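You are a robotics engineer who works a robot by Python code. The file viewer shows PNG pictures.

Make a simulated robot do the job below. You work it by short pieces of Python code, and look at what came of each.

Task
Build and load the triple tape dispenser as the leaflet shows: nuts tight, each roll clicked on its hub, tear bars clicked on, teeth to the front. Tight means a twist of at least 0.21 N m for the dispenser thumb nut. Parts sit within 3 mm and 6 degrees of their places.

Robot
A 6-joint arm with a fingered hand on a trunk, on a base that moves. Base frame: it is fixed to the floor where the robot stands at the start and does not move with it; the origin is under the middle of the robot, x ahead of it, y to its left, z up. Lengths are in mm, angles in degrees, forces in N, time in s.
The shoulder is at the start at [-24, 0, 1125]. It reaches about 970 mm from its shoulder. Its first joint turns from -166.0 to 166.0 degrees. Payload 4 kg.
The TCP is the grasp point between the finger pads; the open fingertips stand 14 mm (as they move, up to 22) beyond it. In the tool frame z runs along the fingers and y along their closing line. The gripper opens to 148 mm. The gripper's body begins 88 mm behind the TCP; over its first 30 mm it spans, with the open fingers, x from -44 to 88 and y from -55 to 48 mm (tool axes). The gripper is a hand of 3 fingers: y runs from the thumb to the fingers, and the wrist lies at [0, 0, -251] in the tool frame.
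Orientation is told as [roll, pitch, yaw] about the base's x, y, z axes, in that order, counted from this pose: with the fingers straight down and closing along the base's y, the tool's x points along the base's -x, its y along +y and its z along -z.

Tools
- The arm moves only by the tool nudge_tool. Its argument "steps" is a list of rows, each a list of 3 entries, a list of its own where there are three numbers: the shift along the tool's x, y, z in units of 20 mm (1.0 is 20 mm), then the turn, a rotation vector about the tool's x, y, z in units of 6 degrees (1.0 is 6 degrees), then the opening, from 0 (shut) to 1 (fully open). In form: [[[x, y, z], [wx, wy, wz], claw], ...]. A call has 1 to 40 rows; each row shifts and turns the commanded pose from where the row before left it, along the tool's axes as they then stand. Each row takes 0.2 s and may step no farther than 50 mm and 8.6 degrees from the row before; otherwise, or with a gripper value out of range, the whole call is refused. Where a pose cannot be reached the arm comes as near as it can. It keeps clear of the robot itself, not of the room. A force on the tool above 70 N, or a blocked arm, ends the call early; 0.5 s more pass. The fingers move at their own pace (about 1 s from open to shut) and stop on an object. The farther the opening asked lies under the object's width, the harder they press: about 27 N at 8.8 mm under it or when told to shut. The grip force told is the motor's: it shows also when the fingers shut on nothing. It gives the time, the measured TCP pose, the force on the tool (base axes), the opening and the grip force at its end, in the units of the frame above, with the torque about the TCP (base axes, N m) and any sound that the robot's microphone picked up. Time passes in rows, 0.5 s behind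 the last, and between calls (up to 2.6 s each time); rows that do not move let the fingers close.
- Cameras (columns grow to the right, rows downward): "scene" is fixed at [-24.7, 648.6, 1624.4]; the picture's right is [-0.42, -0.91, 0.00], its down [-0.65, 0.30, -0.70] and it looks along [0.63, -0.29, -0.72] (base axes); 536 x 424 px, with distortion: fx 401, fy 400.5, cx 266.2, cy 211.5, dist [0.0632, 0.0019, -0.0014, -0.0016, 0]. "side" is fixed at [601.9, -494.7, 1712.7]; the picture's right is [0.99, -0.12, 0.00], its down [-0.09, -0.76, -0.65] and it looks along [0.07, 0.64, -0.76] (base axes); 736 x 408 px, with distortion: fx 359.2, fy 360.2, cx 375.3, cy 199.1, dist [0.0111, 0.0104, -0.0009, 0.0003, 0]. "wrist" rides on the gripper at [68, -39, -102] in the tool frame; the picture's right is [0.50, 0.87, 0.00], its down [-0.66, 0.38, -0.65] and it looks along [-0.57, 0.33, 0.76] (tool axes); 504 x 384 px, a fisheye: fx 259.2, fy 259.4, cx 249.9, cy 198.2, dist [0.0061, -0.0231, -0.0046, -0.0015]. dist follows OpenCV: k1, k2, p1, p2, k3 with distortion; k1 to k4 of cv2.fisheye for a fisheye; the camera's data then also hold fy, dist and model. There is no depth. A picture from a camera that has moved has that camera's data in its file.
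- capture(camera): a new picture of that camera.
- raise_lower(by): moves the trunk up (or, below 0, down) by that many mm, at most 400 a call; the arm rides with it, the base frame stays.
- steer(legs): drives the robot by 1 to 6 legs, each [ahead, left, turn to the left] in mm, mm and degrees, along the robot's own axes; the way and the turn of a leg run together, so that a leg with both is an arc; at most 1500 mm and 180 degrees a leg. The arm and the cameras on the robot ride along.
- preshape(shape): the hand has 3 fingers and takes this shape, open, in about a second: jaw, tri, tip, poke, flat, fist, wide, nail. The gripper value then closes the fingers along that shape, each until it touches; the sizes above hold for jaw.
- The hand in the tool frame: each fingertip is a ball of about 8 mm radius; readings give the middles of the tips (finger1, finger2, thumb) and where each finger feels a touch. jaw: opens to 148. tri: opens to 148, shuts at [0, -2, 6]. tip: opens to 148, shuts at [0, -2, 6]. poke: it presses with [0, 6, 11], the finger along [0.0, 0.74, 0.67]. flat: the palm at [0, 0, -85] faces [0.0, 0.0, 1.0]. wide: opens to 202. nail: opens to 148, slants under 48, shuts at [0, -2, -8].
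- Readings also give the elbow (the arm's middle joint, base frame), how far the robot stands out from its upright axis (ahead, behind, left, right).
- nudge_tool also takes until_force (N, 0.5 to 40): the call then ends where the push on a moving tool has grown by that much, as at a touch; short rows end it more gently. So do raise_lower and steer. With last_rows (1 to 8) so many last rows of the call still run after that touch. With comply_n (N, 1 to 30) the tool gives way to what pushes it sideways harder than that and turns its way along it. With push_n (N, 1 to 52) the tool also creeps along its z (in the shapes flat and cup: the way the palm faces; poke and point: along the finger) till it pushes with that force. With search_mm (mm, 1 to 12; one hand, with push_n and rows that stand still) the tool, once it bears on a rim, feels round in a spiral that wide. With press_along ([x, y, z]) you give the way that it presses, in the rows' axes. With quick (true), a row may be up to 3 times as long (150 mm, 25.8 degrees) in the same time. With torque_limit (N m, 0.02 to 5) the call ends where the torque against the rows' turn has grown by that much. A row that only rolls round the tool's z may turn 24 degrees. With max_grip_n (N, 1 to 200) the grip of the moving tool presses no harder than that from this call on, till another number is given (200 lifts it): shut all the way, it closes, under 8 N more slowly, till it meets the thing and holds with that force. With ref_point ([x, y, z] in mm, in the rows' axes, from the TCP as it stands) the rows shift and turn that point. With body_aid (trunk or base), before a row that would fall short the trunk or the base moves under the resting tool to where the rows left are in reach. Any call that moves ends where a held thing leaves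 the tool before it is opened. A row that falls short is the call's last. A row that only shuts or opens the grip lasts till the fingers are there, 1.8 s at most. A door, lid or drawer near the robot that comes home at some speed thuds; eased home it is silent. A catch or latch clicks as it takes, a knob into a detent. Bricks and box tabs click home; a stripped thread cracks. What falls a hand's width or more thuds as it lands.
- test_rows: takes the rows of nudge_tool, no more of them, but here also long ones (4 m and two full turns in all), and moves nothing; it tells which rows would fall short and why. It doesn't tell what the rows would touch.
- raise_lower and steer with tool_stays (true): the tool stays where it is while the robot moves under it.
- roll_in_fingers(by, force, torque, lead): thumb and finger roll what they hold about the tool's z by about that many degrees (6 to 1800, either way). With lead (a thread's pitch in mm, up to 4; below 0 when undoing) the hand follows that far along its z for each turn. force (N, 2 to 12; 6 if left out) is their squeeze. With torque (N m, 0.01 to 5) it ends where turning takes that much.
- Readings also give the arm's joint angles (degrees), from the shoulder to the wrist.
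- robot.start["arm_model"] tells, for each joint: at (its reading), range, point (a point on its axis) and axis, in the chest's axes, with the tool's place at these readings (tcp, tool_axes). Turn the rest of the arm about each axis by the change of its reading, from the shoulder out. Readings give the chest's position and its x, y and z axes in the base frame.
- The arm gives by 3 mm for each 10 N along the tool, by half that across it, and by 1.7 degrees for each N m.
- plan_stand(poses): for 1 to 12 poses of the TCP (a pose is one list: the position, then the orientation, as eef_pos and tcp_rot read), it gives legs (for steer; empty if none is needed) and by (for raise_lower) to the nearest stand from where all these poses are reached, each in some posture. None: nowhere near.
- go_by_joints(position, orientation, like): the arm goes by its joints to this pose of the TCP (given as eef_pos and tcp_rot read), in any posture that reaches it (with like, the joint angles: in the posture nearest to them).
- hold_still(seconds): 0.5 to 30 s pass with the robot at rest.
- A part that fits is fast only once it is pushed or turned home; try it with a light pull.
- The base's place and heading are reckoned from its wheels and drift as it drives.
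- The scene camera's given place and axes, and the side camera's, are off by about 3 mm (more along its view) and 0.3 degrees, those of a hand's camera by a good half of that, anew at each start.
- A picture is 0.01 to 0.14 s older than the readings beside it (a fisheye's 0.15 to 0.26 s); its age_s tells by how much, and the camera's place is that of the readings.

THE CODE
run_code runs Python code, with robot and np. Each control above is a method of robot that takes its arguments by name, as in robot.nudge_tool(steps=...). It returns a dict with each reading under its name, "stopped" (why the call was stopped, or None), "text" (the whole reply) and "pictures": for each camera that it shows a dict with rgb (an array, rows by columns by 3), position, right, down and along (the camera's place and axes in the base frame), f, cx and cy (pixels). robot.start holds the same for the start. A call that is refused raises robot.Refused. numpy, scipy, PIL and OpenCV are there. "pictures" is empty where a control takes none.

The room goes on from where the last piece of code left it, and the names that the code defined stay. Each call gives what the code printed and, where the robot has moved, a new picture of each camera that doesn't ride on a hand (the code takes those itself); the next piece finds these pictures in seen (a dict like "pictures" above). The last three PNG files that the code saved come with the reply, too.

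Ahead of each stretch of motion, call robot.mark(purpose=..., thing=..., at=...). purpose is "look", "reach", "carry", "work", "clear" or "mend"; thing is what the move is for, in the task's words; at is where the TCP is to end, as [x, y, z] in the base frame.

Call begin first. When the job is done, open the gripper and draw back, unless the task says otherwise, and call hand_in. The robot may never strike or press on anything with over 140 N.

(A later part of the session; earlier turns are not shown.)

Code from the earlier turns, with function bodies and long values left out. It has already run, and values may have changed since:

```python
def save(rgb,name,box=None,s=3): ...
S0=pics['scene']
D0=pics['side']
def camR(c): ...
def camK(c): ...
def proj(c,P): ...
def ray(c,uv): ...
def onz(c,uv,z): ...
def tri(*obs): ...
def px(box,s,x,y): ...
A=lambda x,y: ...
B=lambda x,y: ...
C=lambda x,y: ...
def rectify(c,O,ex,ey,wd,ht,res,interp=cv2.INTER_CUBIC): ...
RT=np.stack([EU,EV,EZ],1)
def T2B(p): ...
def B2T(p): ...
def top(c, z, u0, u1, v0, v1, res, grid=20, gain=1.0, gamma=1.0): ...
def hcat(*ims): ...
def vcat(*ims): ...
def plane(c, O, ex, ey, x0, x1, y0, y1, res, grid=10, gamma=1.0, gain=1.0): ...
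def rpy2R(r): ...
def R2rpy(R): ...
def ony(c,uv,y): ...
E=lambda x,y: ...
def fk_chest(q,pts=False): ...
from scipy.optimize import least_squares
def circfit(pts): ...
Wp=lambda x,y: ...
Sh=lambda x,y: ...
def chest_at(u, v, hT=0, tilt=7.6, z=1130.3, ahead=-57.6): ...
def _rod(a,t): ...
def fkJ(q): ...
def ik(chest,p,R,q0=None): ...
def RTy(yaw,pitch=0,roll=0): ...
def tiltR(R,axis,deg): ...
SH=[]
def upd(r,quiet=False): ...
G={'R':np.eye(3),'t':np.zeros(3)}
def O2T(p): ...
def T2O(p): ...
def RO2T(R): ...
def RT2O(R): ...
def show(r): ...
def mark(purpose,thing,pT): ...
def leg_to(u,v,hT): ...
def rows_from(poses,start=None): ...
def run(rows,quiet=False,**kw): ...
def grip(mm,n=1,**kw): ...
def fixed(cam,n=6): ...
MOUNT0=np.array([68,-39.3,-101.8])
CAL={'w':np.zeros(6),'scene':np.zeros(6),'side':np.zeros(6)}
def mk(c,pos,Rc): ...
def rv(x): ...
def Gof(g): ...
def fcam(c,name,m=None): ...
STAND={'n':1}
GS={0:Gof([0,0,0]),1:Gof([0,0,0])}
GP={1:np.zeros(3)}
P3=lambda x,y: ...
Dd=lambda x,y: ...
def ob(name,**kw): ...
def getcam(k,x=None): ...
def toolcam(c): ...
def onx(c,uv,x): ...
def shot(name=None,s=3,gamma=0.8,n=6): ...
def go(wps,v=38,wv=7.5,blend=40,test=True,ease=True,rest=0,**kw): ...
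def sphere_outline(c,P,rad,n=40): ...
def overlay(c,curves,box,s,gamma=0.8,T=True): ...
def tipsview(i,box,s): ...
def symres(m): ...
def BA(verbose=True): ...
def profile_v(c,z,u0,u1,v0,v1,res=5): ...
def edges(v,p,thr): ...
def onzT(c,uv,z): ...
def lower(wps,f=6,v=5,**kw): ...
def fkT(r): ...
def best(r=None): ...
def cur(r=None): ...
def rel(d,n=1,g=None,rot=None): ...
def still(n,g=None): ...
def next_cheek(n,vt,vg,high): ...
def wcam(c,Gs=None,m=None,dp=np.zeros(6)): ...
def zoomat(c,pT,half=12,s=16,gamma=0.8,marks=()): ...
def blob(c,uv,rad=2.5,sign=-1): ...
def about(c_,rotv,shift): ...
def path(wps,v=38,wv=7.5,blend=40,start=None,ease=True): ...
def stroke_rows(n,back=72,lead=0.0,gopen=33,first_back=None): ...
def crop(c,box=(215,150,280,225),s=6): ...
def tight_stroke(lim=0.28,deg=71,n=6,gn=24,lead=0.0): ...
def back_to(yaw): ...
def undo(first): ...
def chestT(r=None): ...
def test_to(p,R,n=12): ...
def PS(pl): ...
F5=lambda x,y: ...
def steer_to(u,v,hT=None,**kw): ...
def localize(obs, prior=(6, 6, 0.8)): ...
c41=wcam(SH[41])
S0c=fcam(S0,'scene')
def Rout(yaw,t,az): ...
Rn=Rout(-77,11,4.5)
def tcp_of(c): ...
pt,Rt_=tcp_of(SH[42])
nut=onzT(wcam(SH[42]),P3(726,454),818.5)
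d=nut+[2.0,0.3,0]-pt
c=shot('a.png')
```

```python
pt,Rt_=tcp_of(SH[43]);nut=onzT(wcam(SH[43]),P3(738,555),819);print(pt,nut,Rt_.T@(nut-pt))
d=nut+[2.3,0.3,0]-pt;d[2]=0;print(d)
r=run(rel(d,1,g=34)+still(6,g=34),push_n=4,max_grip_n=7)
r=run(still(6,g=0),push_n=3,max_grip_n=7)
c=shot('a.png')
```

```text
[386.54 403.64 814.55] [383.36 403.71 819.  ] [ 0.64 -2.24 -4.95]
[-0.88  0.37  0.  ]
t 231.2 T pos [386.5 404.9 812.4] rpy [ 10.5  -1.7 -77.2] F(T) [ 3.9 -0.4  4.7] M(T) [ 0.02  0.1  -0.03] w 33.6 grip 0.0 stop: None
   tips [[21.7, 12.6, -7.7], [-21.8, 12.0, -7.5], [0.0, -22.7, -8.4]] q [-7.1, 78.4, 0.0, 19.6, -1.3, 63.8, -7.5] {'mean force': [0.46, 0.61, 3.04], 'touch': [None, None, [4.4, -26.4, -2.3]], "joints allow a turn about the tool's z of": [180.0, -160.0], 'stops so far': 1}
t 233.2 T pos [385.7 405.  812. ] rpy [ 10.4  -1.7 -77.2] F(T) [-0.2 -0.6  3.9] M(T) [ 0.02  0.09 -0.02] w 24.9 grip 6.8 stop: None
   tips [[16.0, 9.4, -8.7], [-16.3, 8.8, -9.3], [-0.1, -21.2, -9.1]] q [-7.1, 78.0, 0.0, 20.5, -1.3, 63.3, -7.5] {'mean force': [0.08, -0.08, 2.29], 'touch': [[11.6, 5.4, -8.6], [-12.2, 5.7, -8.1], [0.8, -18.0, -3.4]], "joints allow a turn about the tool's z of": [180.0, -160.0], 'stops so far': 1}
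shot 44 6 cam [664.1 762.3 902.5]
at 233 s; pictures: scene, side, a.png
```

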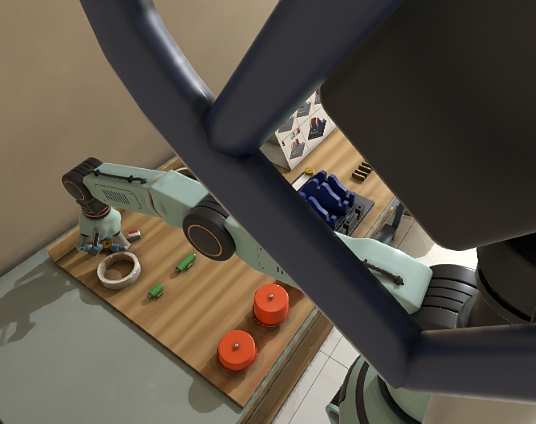

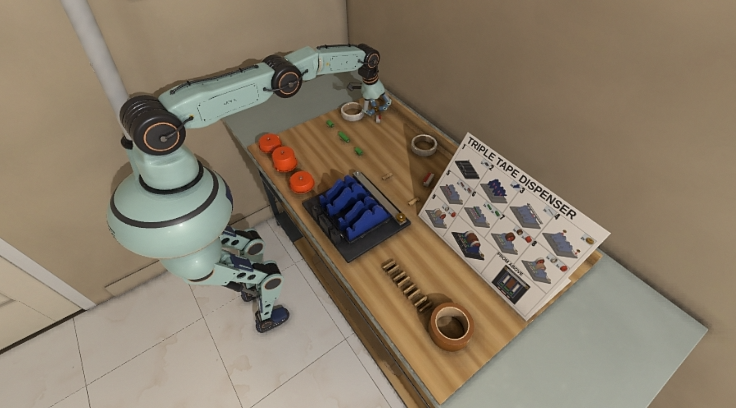

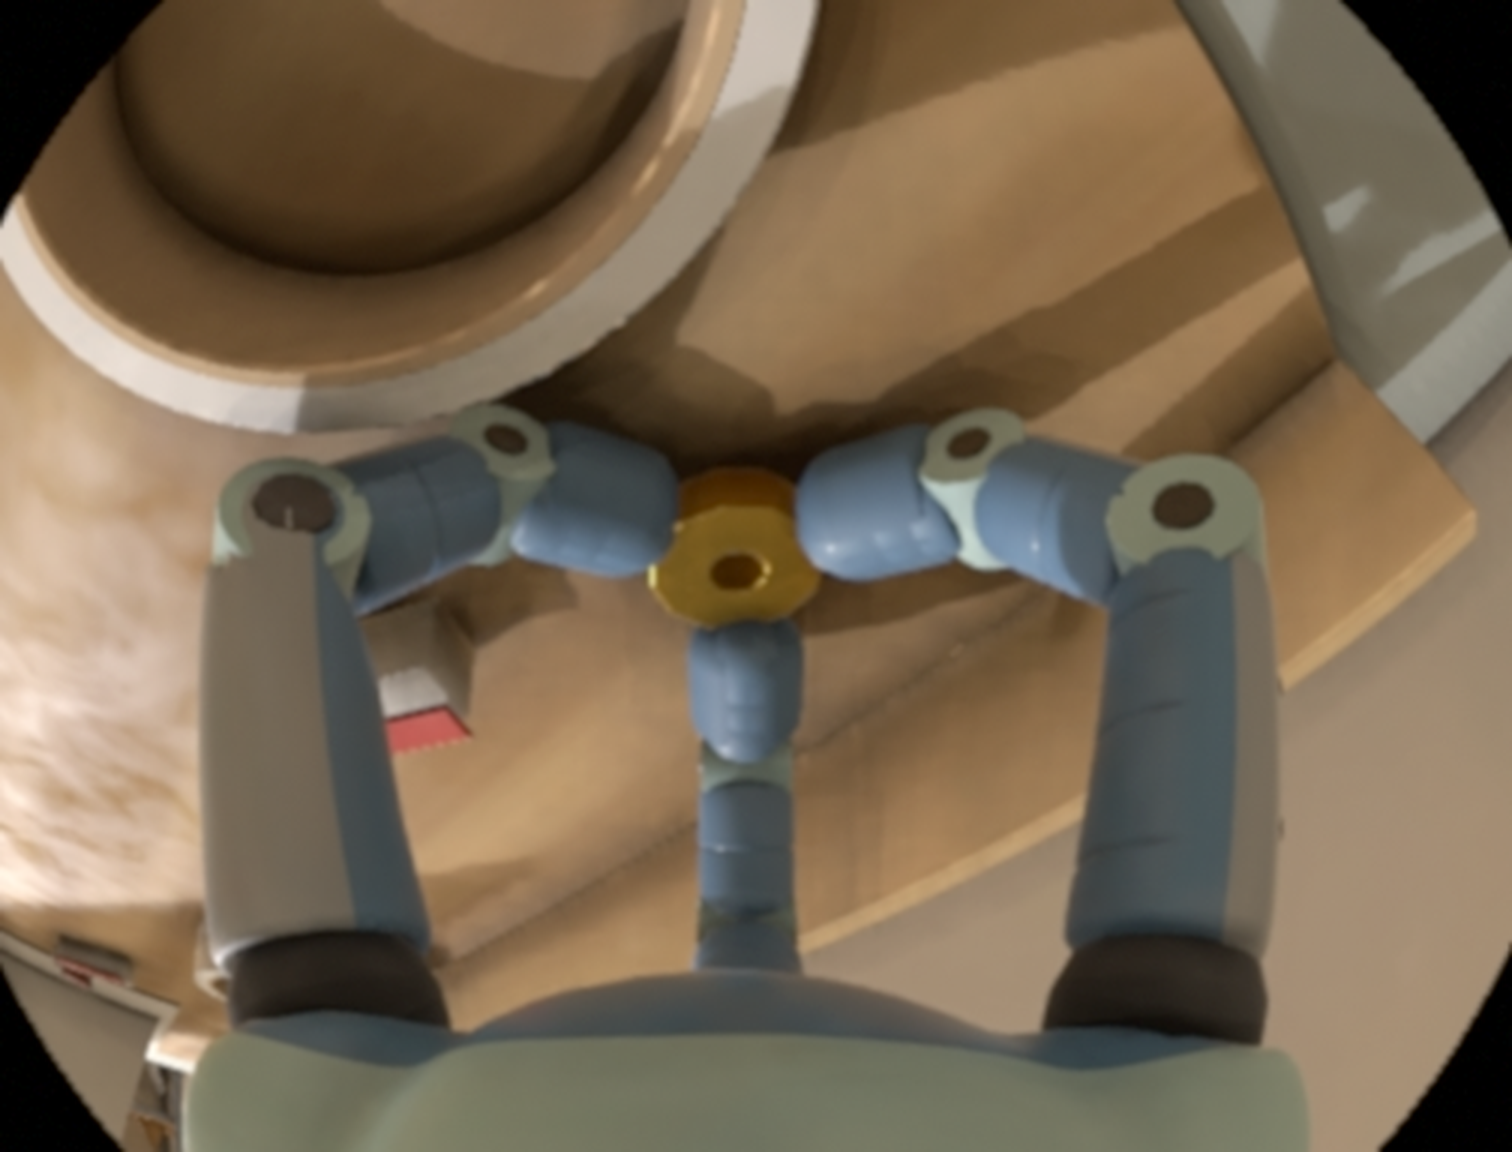

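```python
mark('carry','thumb nut 2',[96,114,848])
p,R=cur();Rn2=rv([0,0,-8])@R
r=run(rel([-1,0,20],3))
if r['gripper_width']>18 and not r['stopped']:
    r=go([(p+[-15,-8,62],R),([130,150,885],Rn2),([96,114,878],Rn2)],v=34,blend=25,rest=3)
c=shot('a.png')
```

```text
t 234.2 T pos [385.3 403.2 830.6] rpy [ 10.5  -1.7 -77.2] F(T) [ 0.4 -0.1 -0.5] M(T) [ 0.04  0.02 -0.03] w 24.4 grip 7.5 stop: None
   tips [[16.0, 9.4, -8.7], [-16.3, 8.8, -9.3], [-0.1, -21.2, -9.1]] q [-7.0, 74.9, 0.0, 23.7, -1.3, 63.1, -7.6] {'touch': [[12.6, 5.5, -9.4], [-11.6, 4.8, -8.3], [-0.1, -14.5, -7.8]], "joints allow a turn about the tool's z of": [180.0, -160.0], 'stops so far': 1}
t 237.8 T pos [ 96.4 114.  874.6] rpy [ 10.9  -1.7 -85.1] F(T) [ 1.1 -0.1 -0.1] M(T) [0.02 0.01 0.  ] w 23.4 grip 7.5 stop: None
   tips [[15.9, 7.7, -8.0], [-16.3, 8.8, -9.3], [-0.1, -21.2, -9.1]] q [25.6, 31.9, 0.0, 109.1, 19.7, 23.2, -49.8] {'mean force': [-0.21, -0.43, -0.68], 'touch': [[11.4, 3.7, -8.3], [-12.4, 5.5, -6.6], [0.6, -14.7, -4.0]], "joints allow a turn about the tool's z of": [220.0, -120.0], 'stops so far': 1}
shot 45 6 cam [561.6 379.2 965.8]
at 238 s; pictures: scene, side, a.png
```

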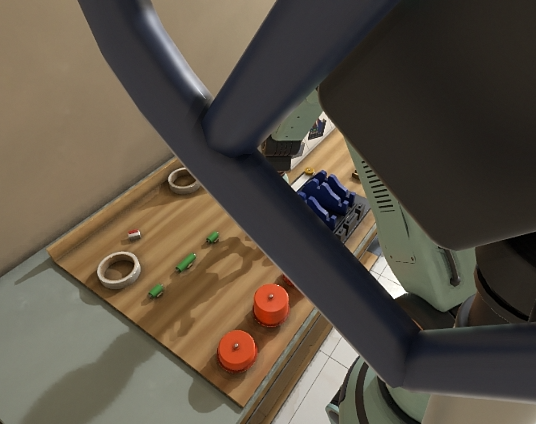

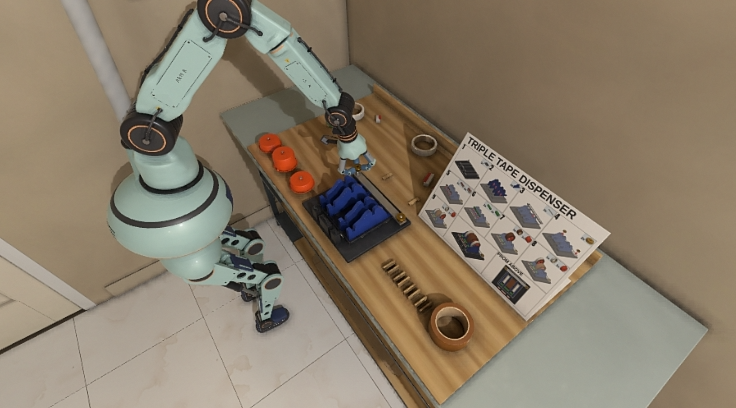

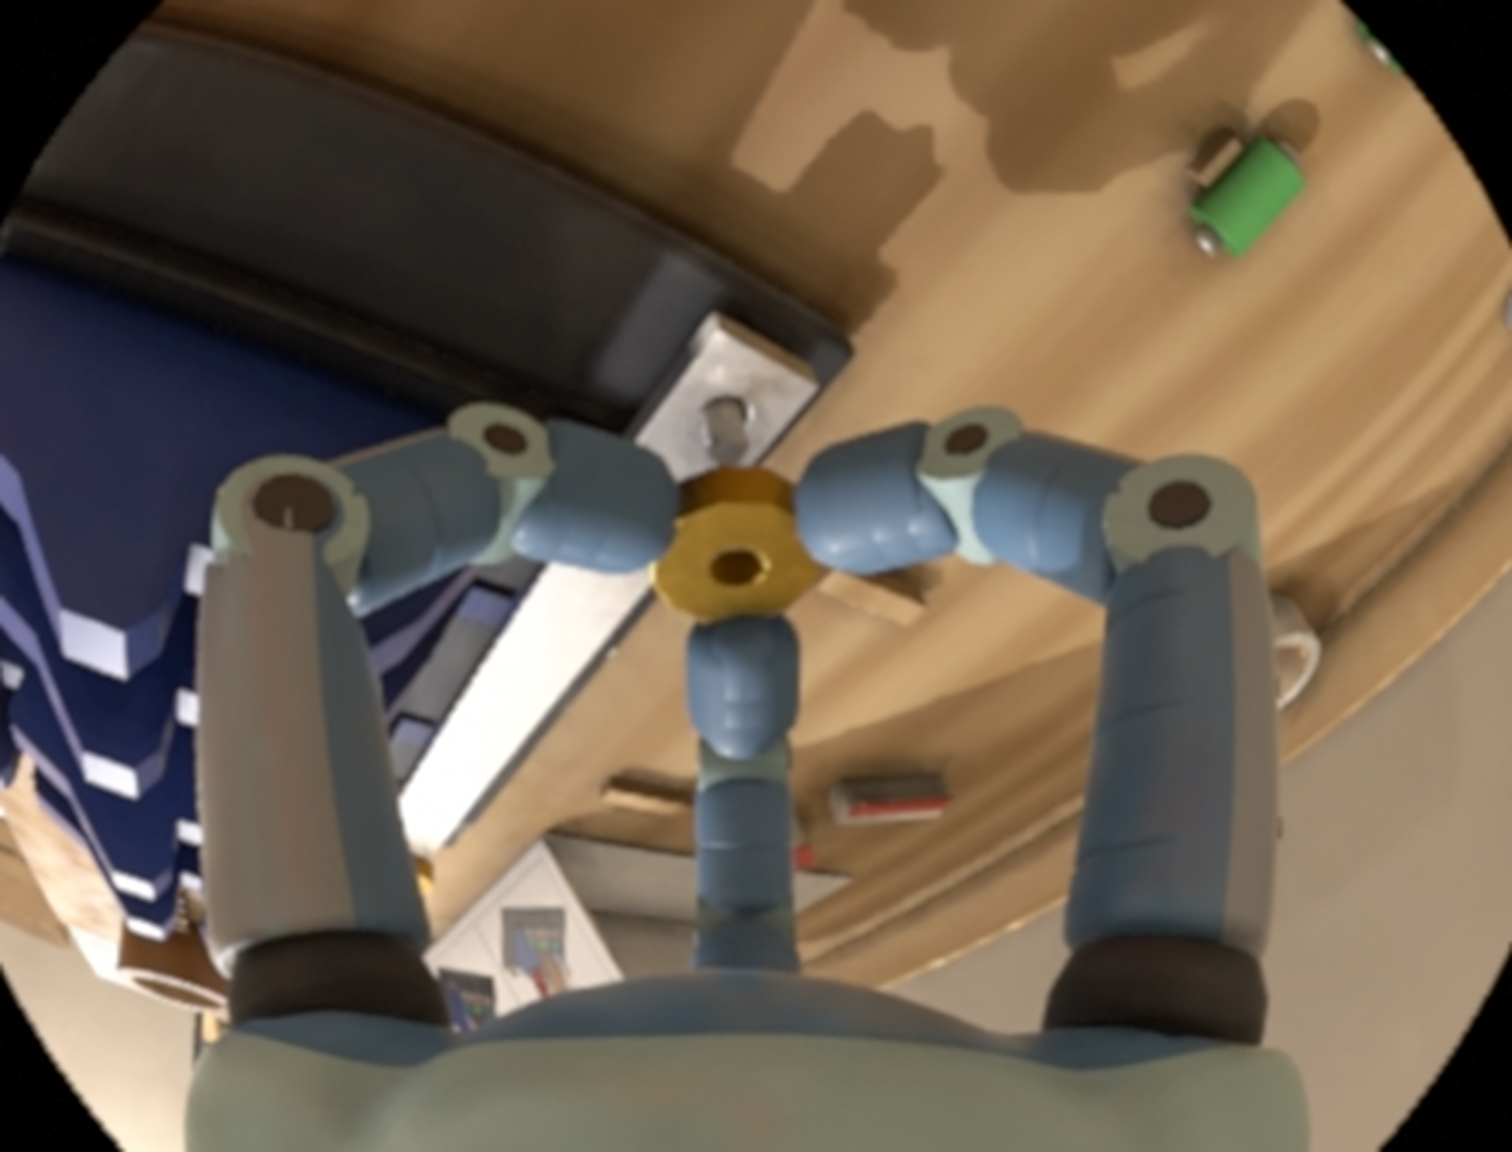

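```python
c=shot('w.png',3,0.8)
print(len(SH)-1, cur()[0], R2rpy(cur()[1]))
wc=wcam(c)
print('stud foot',onzT(wc,P3(730,415),839),'tip',onzT(wc,P3(727,450),852.5))
for z in (878,880,882,884): print(z,'nut hole',onzT(wc,P3(736,567),z))
print(proj(wc,T2B([93.9,113.9,839]))*3,proj(wc,T2B([93.9,113.9,852.5]))*3)
```

```text
shot 46 6 cam [561.6 379.2 965.8]
46 [ 96.39 113.98 874.57] [ 10.9   -1.7  -85.11]
stud foot [ 97.35 116.02 839.  ] tip [ 94.53 116.   852.5 ]
878 nut hole [ 95.63 111.11 878.  ]
880 nut hole [ 94.23 112.65 880.  ]
882 nut hole [ 92.82 114.2  882.  ]
884 nut hole [ 91.41 115.75 884.  ]
[708.23 414.24] [716.37 455.19]
at 238 s; pictures: w.png
```

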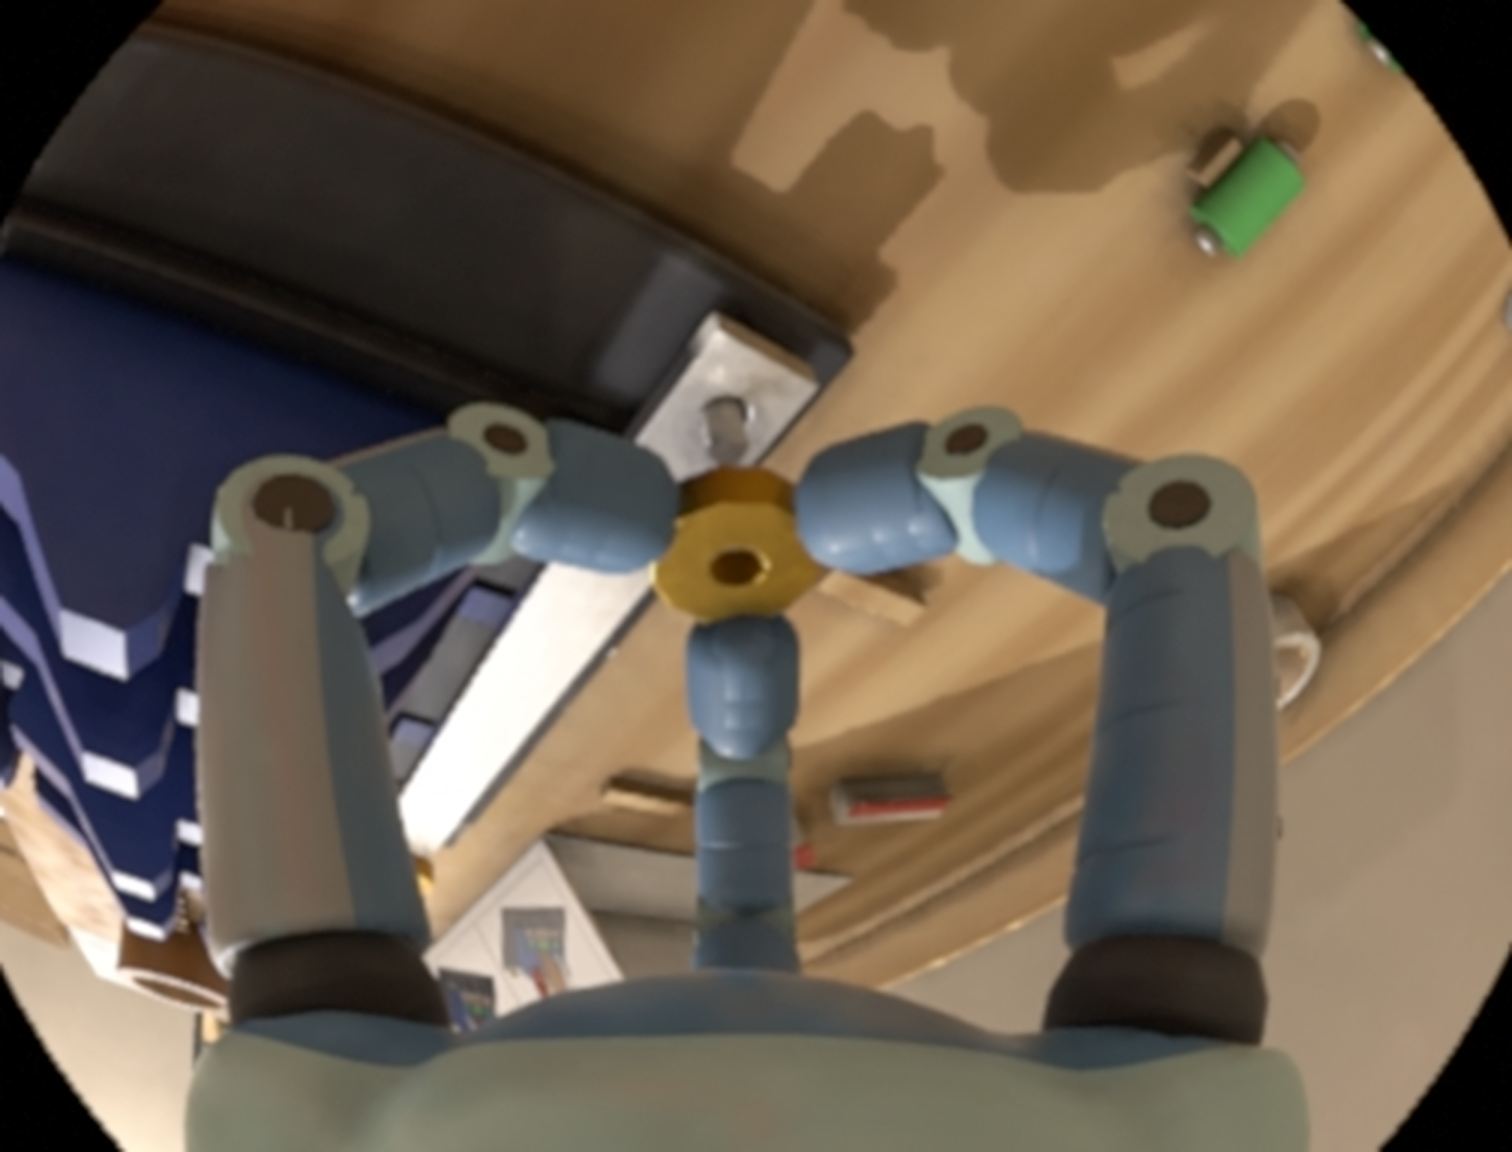

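```python
def circ(c0,r,n=40,R=np.eye(3),ph=0):
    a=np.linspace(0,2*np.pi,n+1)+ph;return np.array(c0)+(R@np.c_[r*np.cos(a),r*np.sin(a),0*a].T).T
box=(205,115,290,215)
cv=[circ([97.3,116,839],4.5),circ([97.3,116,852.5],3),circ([93.2,113.8,881.5],12,10),circ([93.2,113.8,881.5],3.3),circ([93.2,113.8,871.5],12,10)]
a=overlay(wc,cv,box,10);b=overlay(wc,[],box,10)
save(hcat([b,a]),'z.png')
```

```text
Traceback (most recent call last):
  File "code82", line 6, in <module>
    save(hcat([b,a]),'z.png')
         ~~~~^^^^^^^
  File "code5", line 19, in hcat
    o=Image.new('RGB',(sum(i.width for i in ims),max(i.height for i in ims)));x=0
                       ~~~^^^^^^^^^^^^^^^^^^^^^^
  File "code5", line 19, in <genexpr>
    o=Image.new('RGB',(sum(i.width for i in ims),max(i.height for i in ims)));x=0
                           ^^^^^^^
AttributeError: 'list' object has no attribute 'width'
at 238 s; pictures: none, as the robot has not moved
```

```python
save(hcat(b,a),'z.png')
```

```text
at 238 s; pictures: none, as the robot has not moved
```

```python
hcat(b,a).save('z2.png')
```

```text
at 238 s; pictures: z2.png
```

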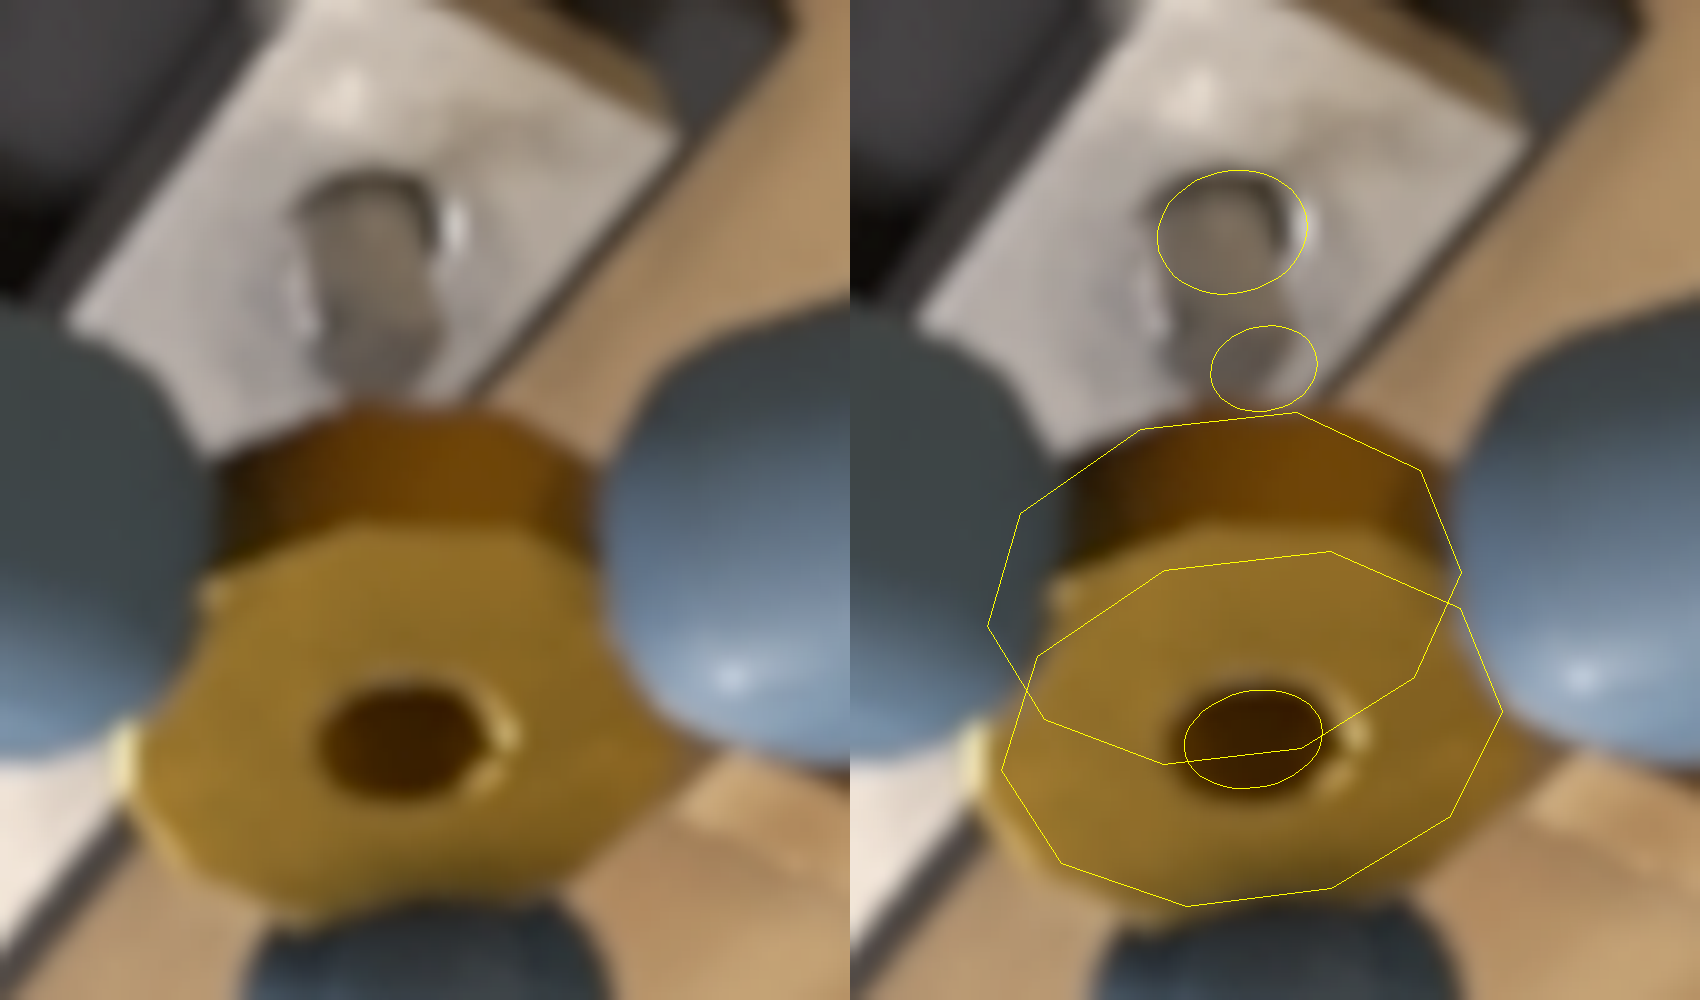

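```python
f1=onzT(wc,px(box,10,365,235),839);f2=onzT(wc,px(box,10,377,350),851.5);print(f1,f2)
st=(f1+f2)/2
nt=onzT(wc,px(box,10,405,740),881.5);print(nt)
d=st-nt;d[2]=0;print(d)
p,R=cur()
tgt=p+d;tgt[2]=859.5
mark('carry','thumb nut 2 onto the left stud',[tgt[0],tgt[1],847])
r=go([(tgt,R,None)],v=8,rest=3)
c=shot('w.png',3,0.8);wc=wcam(c)
```

```text
[ 96.45 115.38 839.  ] [ 95.24 115.54 851.5 ]
[ 93.24 113.85 881.5 ]
[2.61 1.61 0.  ]
t 239.3 T pos [ 98.1 116.2 860.5] rpy [ 10.9  -1.7 -85.1] F(T) [ 0.1 -0.5 -0.1] M(T) [-0.   -0.01 -0.04] w 24.4 grip 6.4 stop: None
   tips [[16.0, 7.6, -9.8], [-17.9, 8.3, -8.7], [-0.1, -21.2, -9.1]] q [25.1, 33.7, 0.0, 108.9, 20.7, 21.6, -50.5] {'mean force': [0.07, 0.35, -0.35], 'touch': [[11.6, 3.3, -8.6], [-12.6, 3.5, -7.1], [-0.5, -15.1, -6.4]], "joints allow a turn about the tool's z of": [220.0, -120.0], 'stops so far': 1}
shot 47 6 cam [560.2 381.1 951.9]
at 239 s; pictures: scene, side, w.png
```

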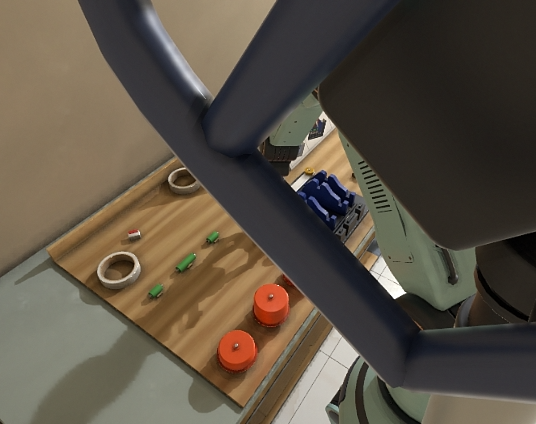

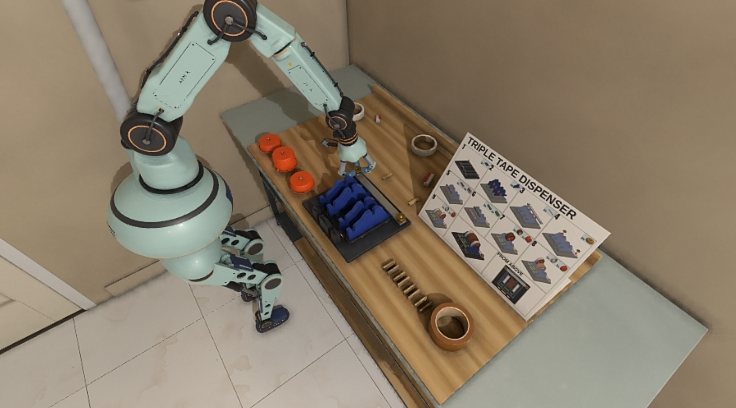

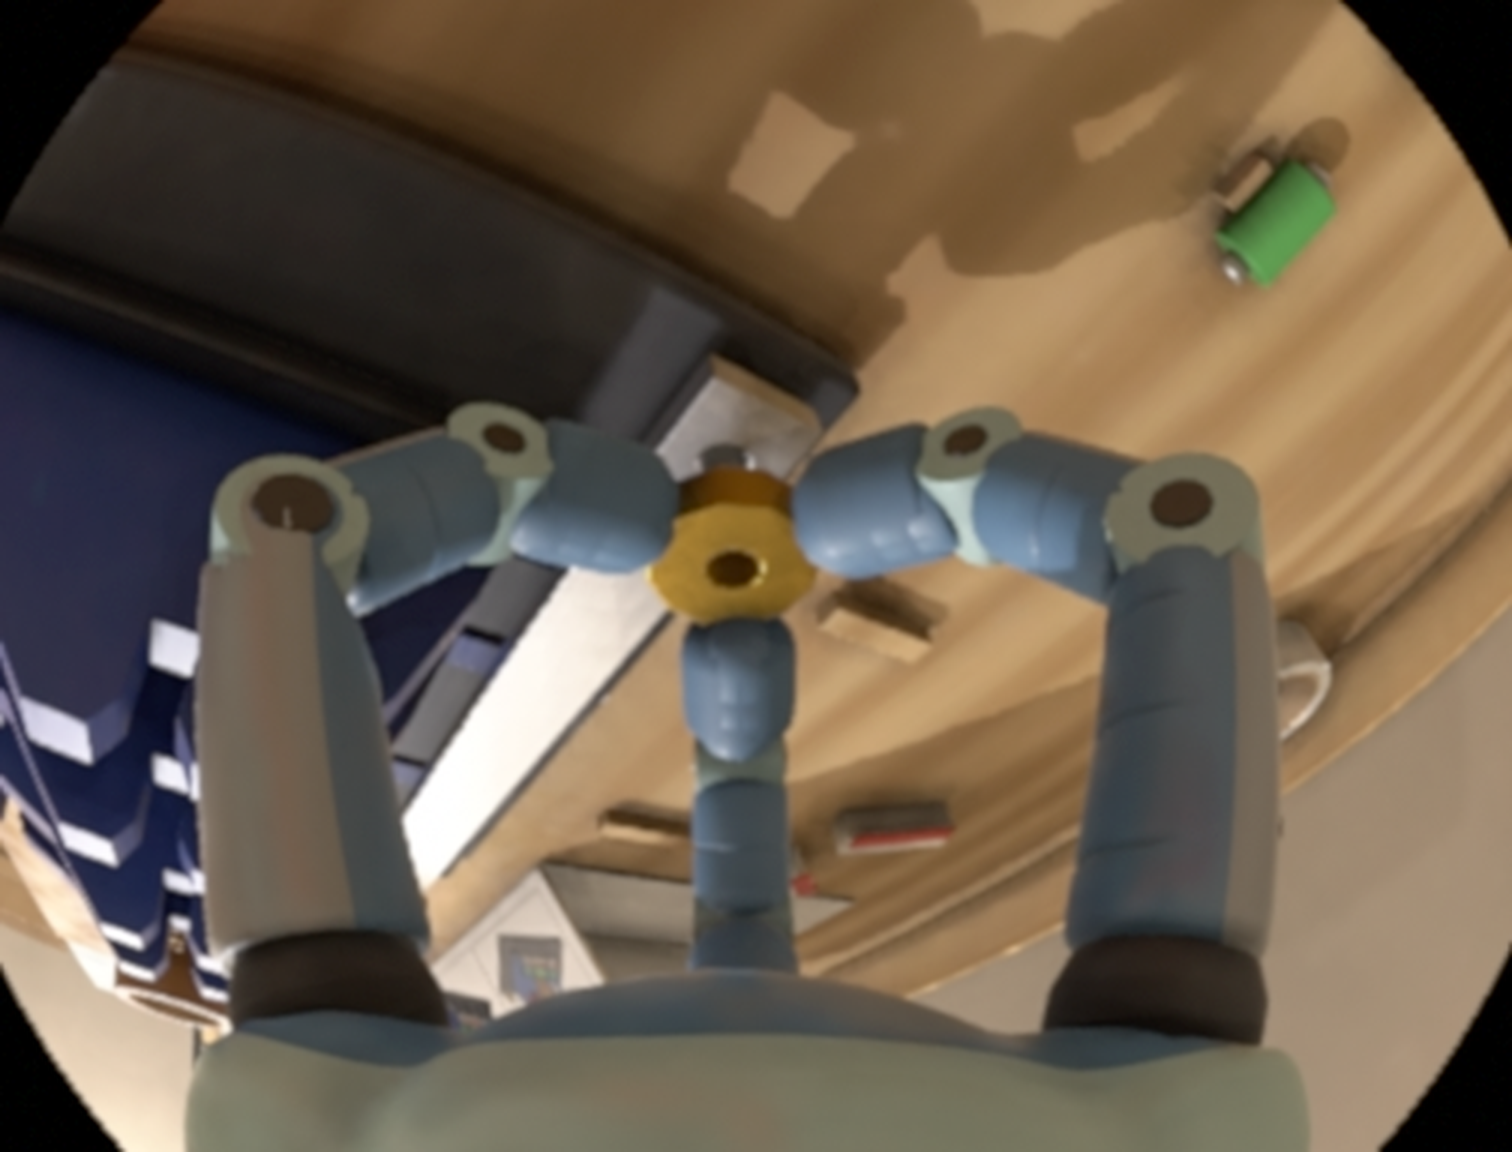

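```python
p,R=cur()
nt=onzT(wc,P3(733,568),p[2]+7);print(nt,tcp_of(c) if True else 0)
cv=[circ([nt[0],nt[1],839],4.0),circ([nt[0],nt[1],839],3.),circ(nt,13,10),circ(nt,3.6),circ(nt-[0,0,9],13,10)]
a=overlay(wc,cv,box,10);b=overlay(wc,[],box,10);hcat(b,a).save('z2.png')
```

```text
[ 94.05 115.74 867.47] (array([ 97.96, 116.19, 860.63]), array([[-0.08,  0.98,  0.19],
       [ 1.  ,  0.09, -0.01],
       [-0.03,  0.19, -0.98]]))
at 239 s; pictures: z2.png
```

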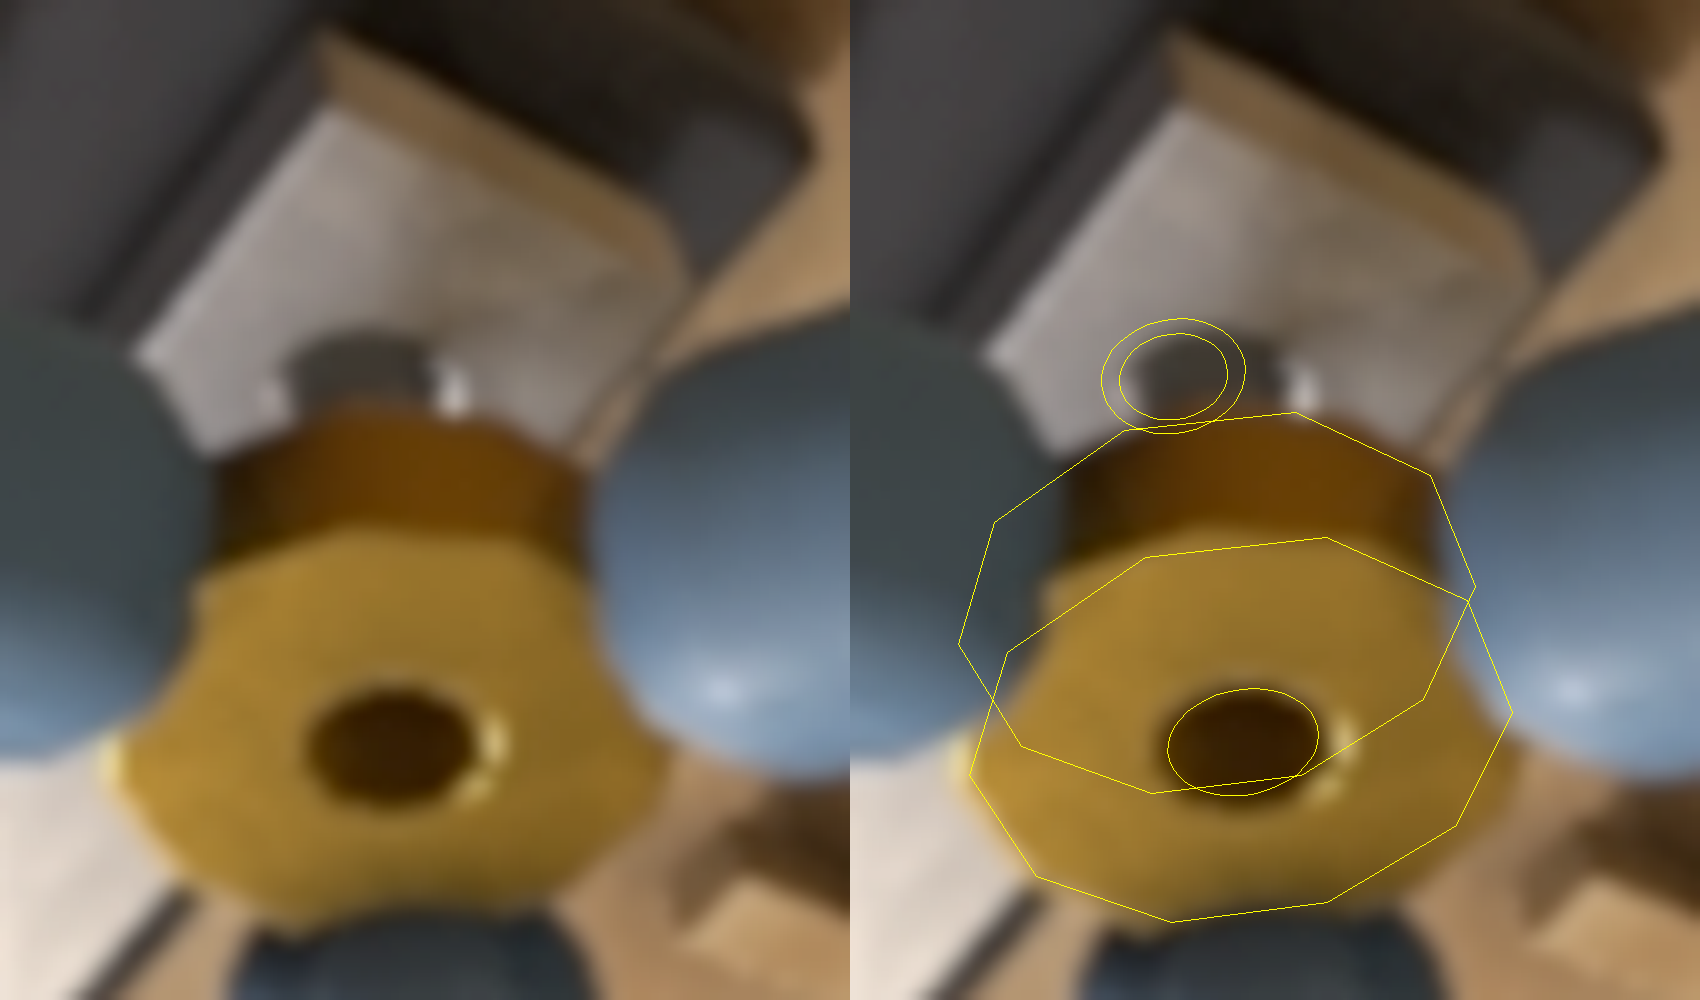

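```python
f1=onzT(wc,px(box,10,365,392),839);d=f1-nt;d[2]=0;print(f1,d)
d*=0.85
p,R=cur()
mark('carry','thumb nut 2 onto the left stud',[p[0]+d[0],p[1]+d[1],847])
down=[float(x) for x in R.T@np.array([0,0,-1.])]
r=run(rel(d+[0,0,-2.5],1)+still(1),quiet=True)
r=run(rel([0,0,-6],4)+still(5),push_n=3,press_along=down)
c=shot('w.png',3,0.8);wc=wcam(c)
```

```text
[ 96.66 115.98 839.  ] [2.61 0.24 0.  ]
t 241.8 T pos [100.5 115.3 856.4] rpy [ 10.9  -1.7 -85.1] F(T) [-0.9 -0.2  3.3] M(T) [-0.    0.01  0.  ] w 24.8 grip 7.1 stop: None
   tips [[16.7, 7.8, -9.2], [-16.1, 9.0, -8.7], [-0.4, -21.4, -10.1]] q [25.1, 34.4, 0.0, 108.3, 20.7, 21.5, -50.4] {'mean force': [-0.12, -0.05, 3.81], 'touch': [[12.8, 4.1, -9.2], [-11.6, 4.4, -7.9], [-2.5, -15.1, -6.2]], "joints allow a turn about the tool's z of": [220.0, -120.0], 'stops so far': 1}
shot 48 6 cam [563.3 381.1 947.2]
at 242 s; pictures: scene, side, w.png
```

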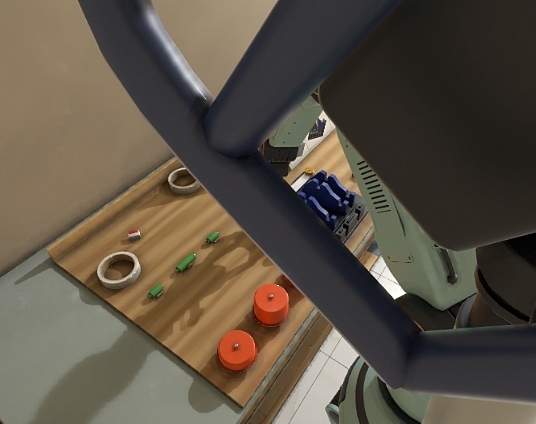

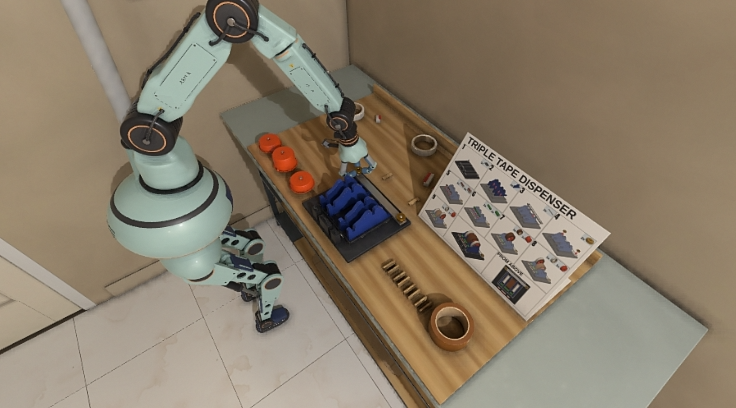

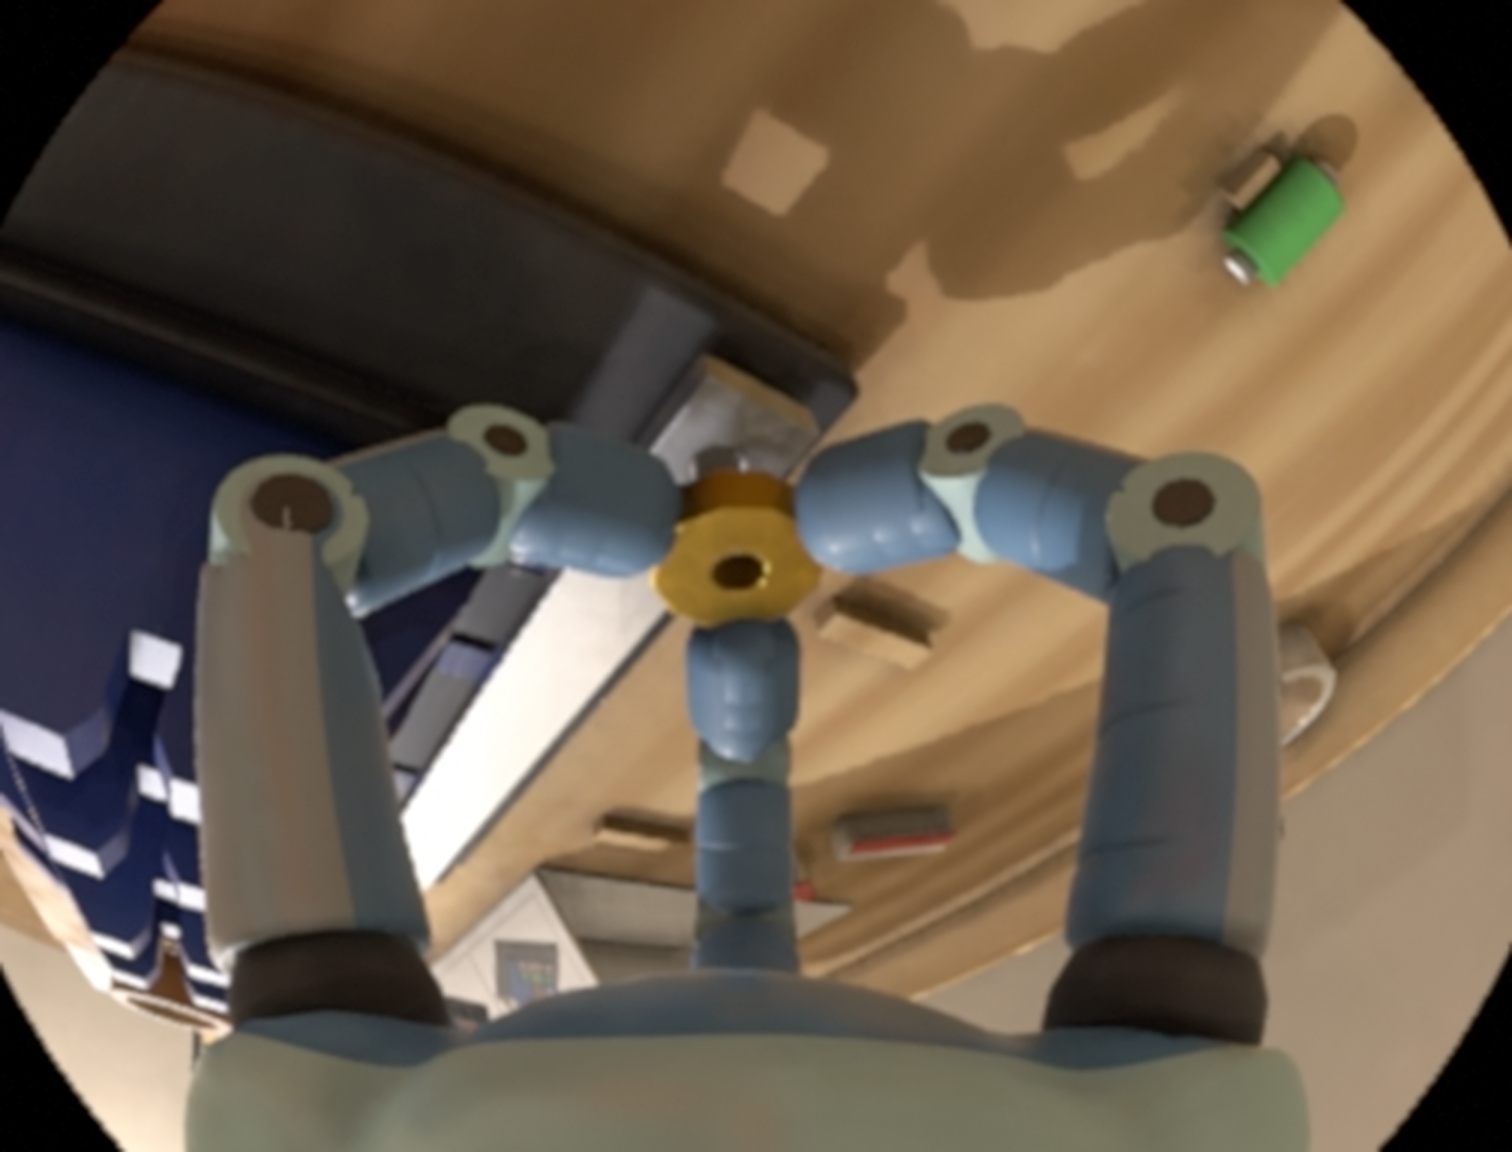

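```python
p,R=cur()
nt=onzT(wc,P3(737,571),p[2]+7);print(nt)
cv=[circ([nt[0],nt[1],839],4.0),circ([nt[0],nt[1],839],3.),circ(nt,13,10),circ(nt,3.6),circ(nt-[0,0,9],13,10)]
a=overlay(wc,cv,box,10);b=overlay(wc,[],box,10);hcat(b,a).save('z2.png')
```

```text
[ 97.41 114.51 863.44]
at 242 s; pictures: z2.png
```

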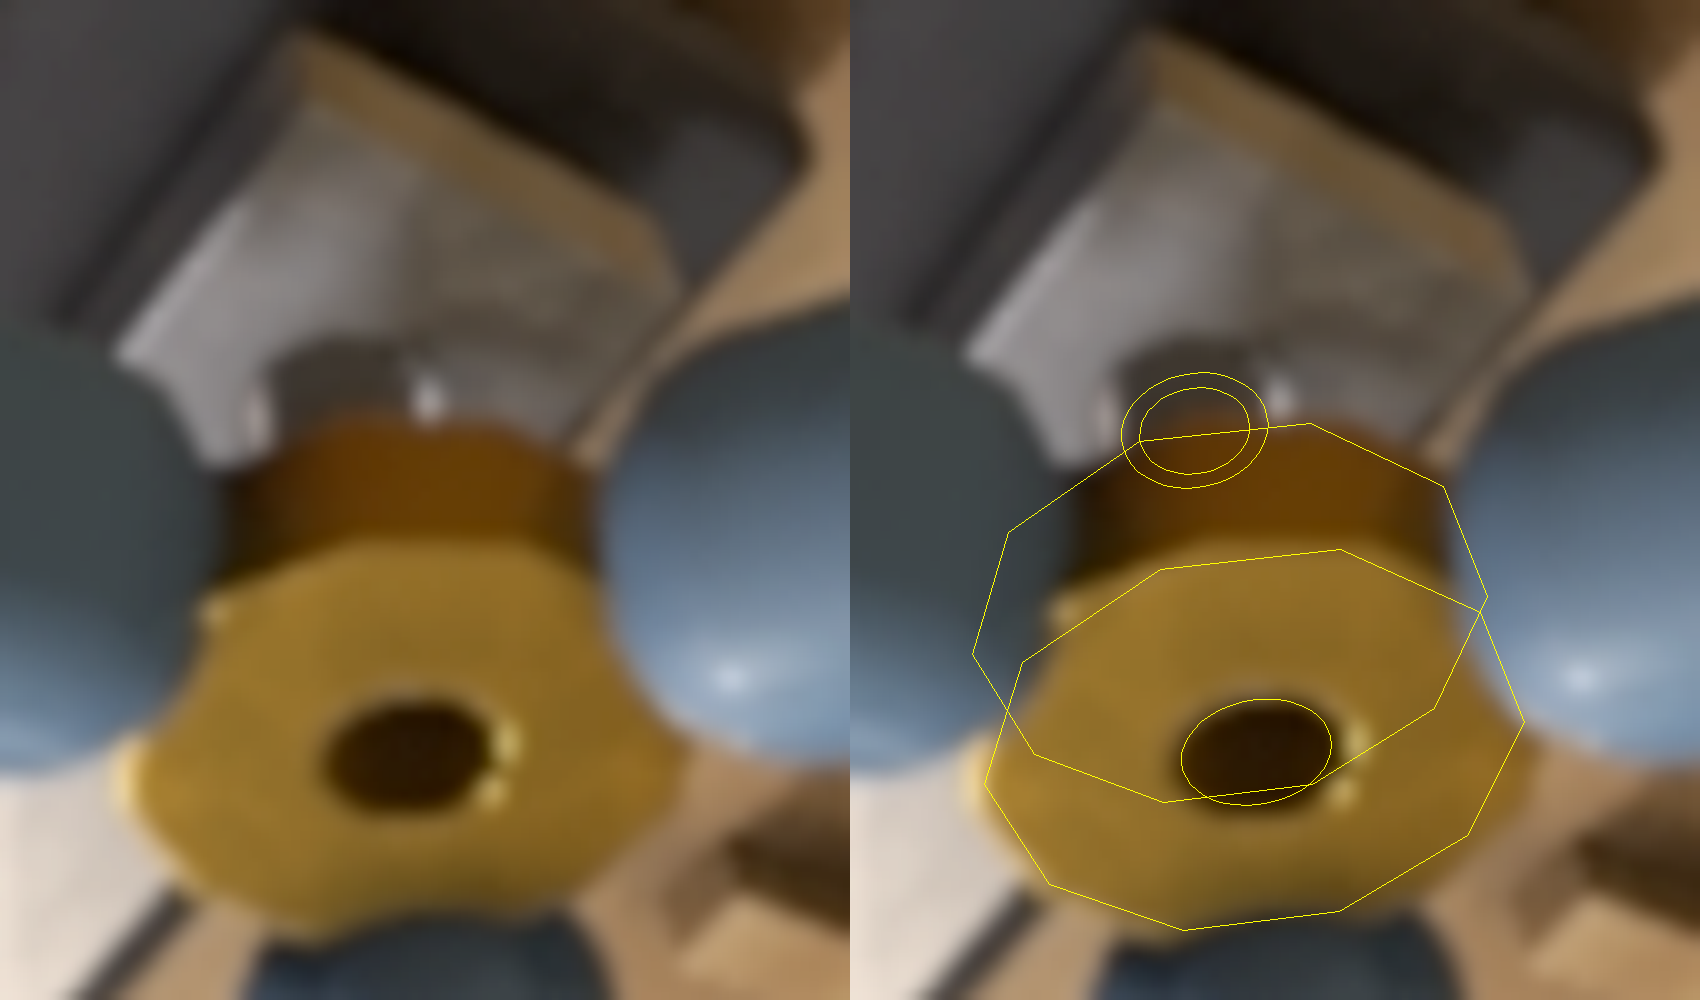

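```python
f1=onzT(wc,px(box,10,343,400),839);print(f1)
p,R=cur();down=[float(x) for x in R.T@np.array([0,0,-1.])]
r=run(rel([-1.1,1.7,0],4)+still(6),push_n=3,press_along=down)
c=shot('w.png',3,0.8);wc=wcam(c)
```

```text
[ 96.1  116.27 839.  ]
t 244.2 T pos [ 98.6 116.9 853.3] rpy [ 10.8  -1.7 -85. ] F(T) [-0.5 -0.6  0.1] M(T) [-0.01 -0.03  0.02] w 23.9 grip 7.6 stop: None
   tips [[16.1, 7.7, -7.3], [-17.0, 6.9, -9.2], [-1.1, -20.4, -9.1]] q [25.0, 34.6, 0.0, 108.8, 21.3, 20.9, -51.0] {'mean force': [0.06, -0.65, 0.61], 'touch': [[11.9, 4.4, -8.6], [-13.3, 3.7, -6.3], [-0.7, -14.9, -7.3]], "joints allow a turn about the tool's z of": [220.0, -120.0], 'stops so far': 1}
shot 49 6 cam [560.2 381.8 944.7]
at 244 s; pictures: scene, side, w.png
```

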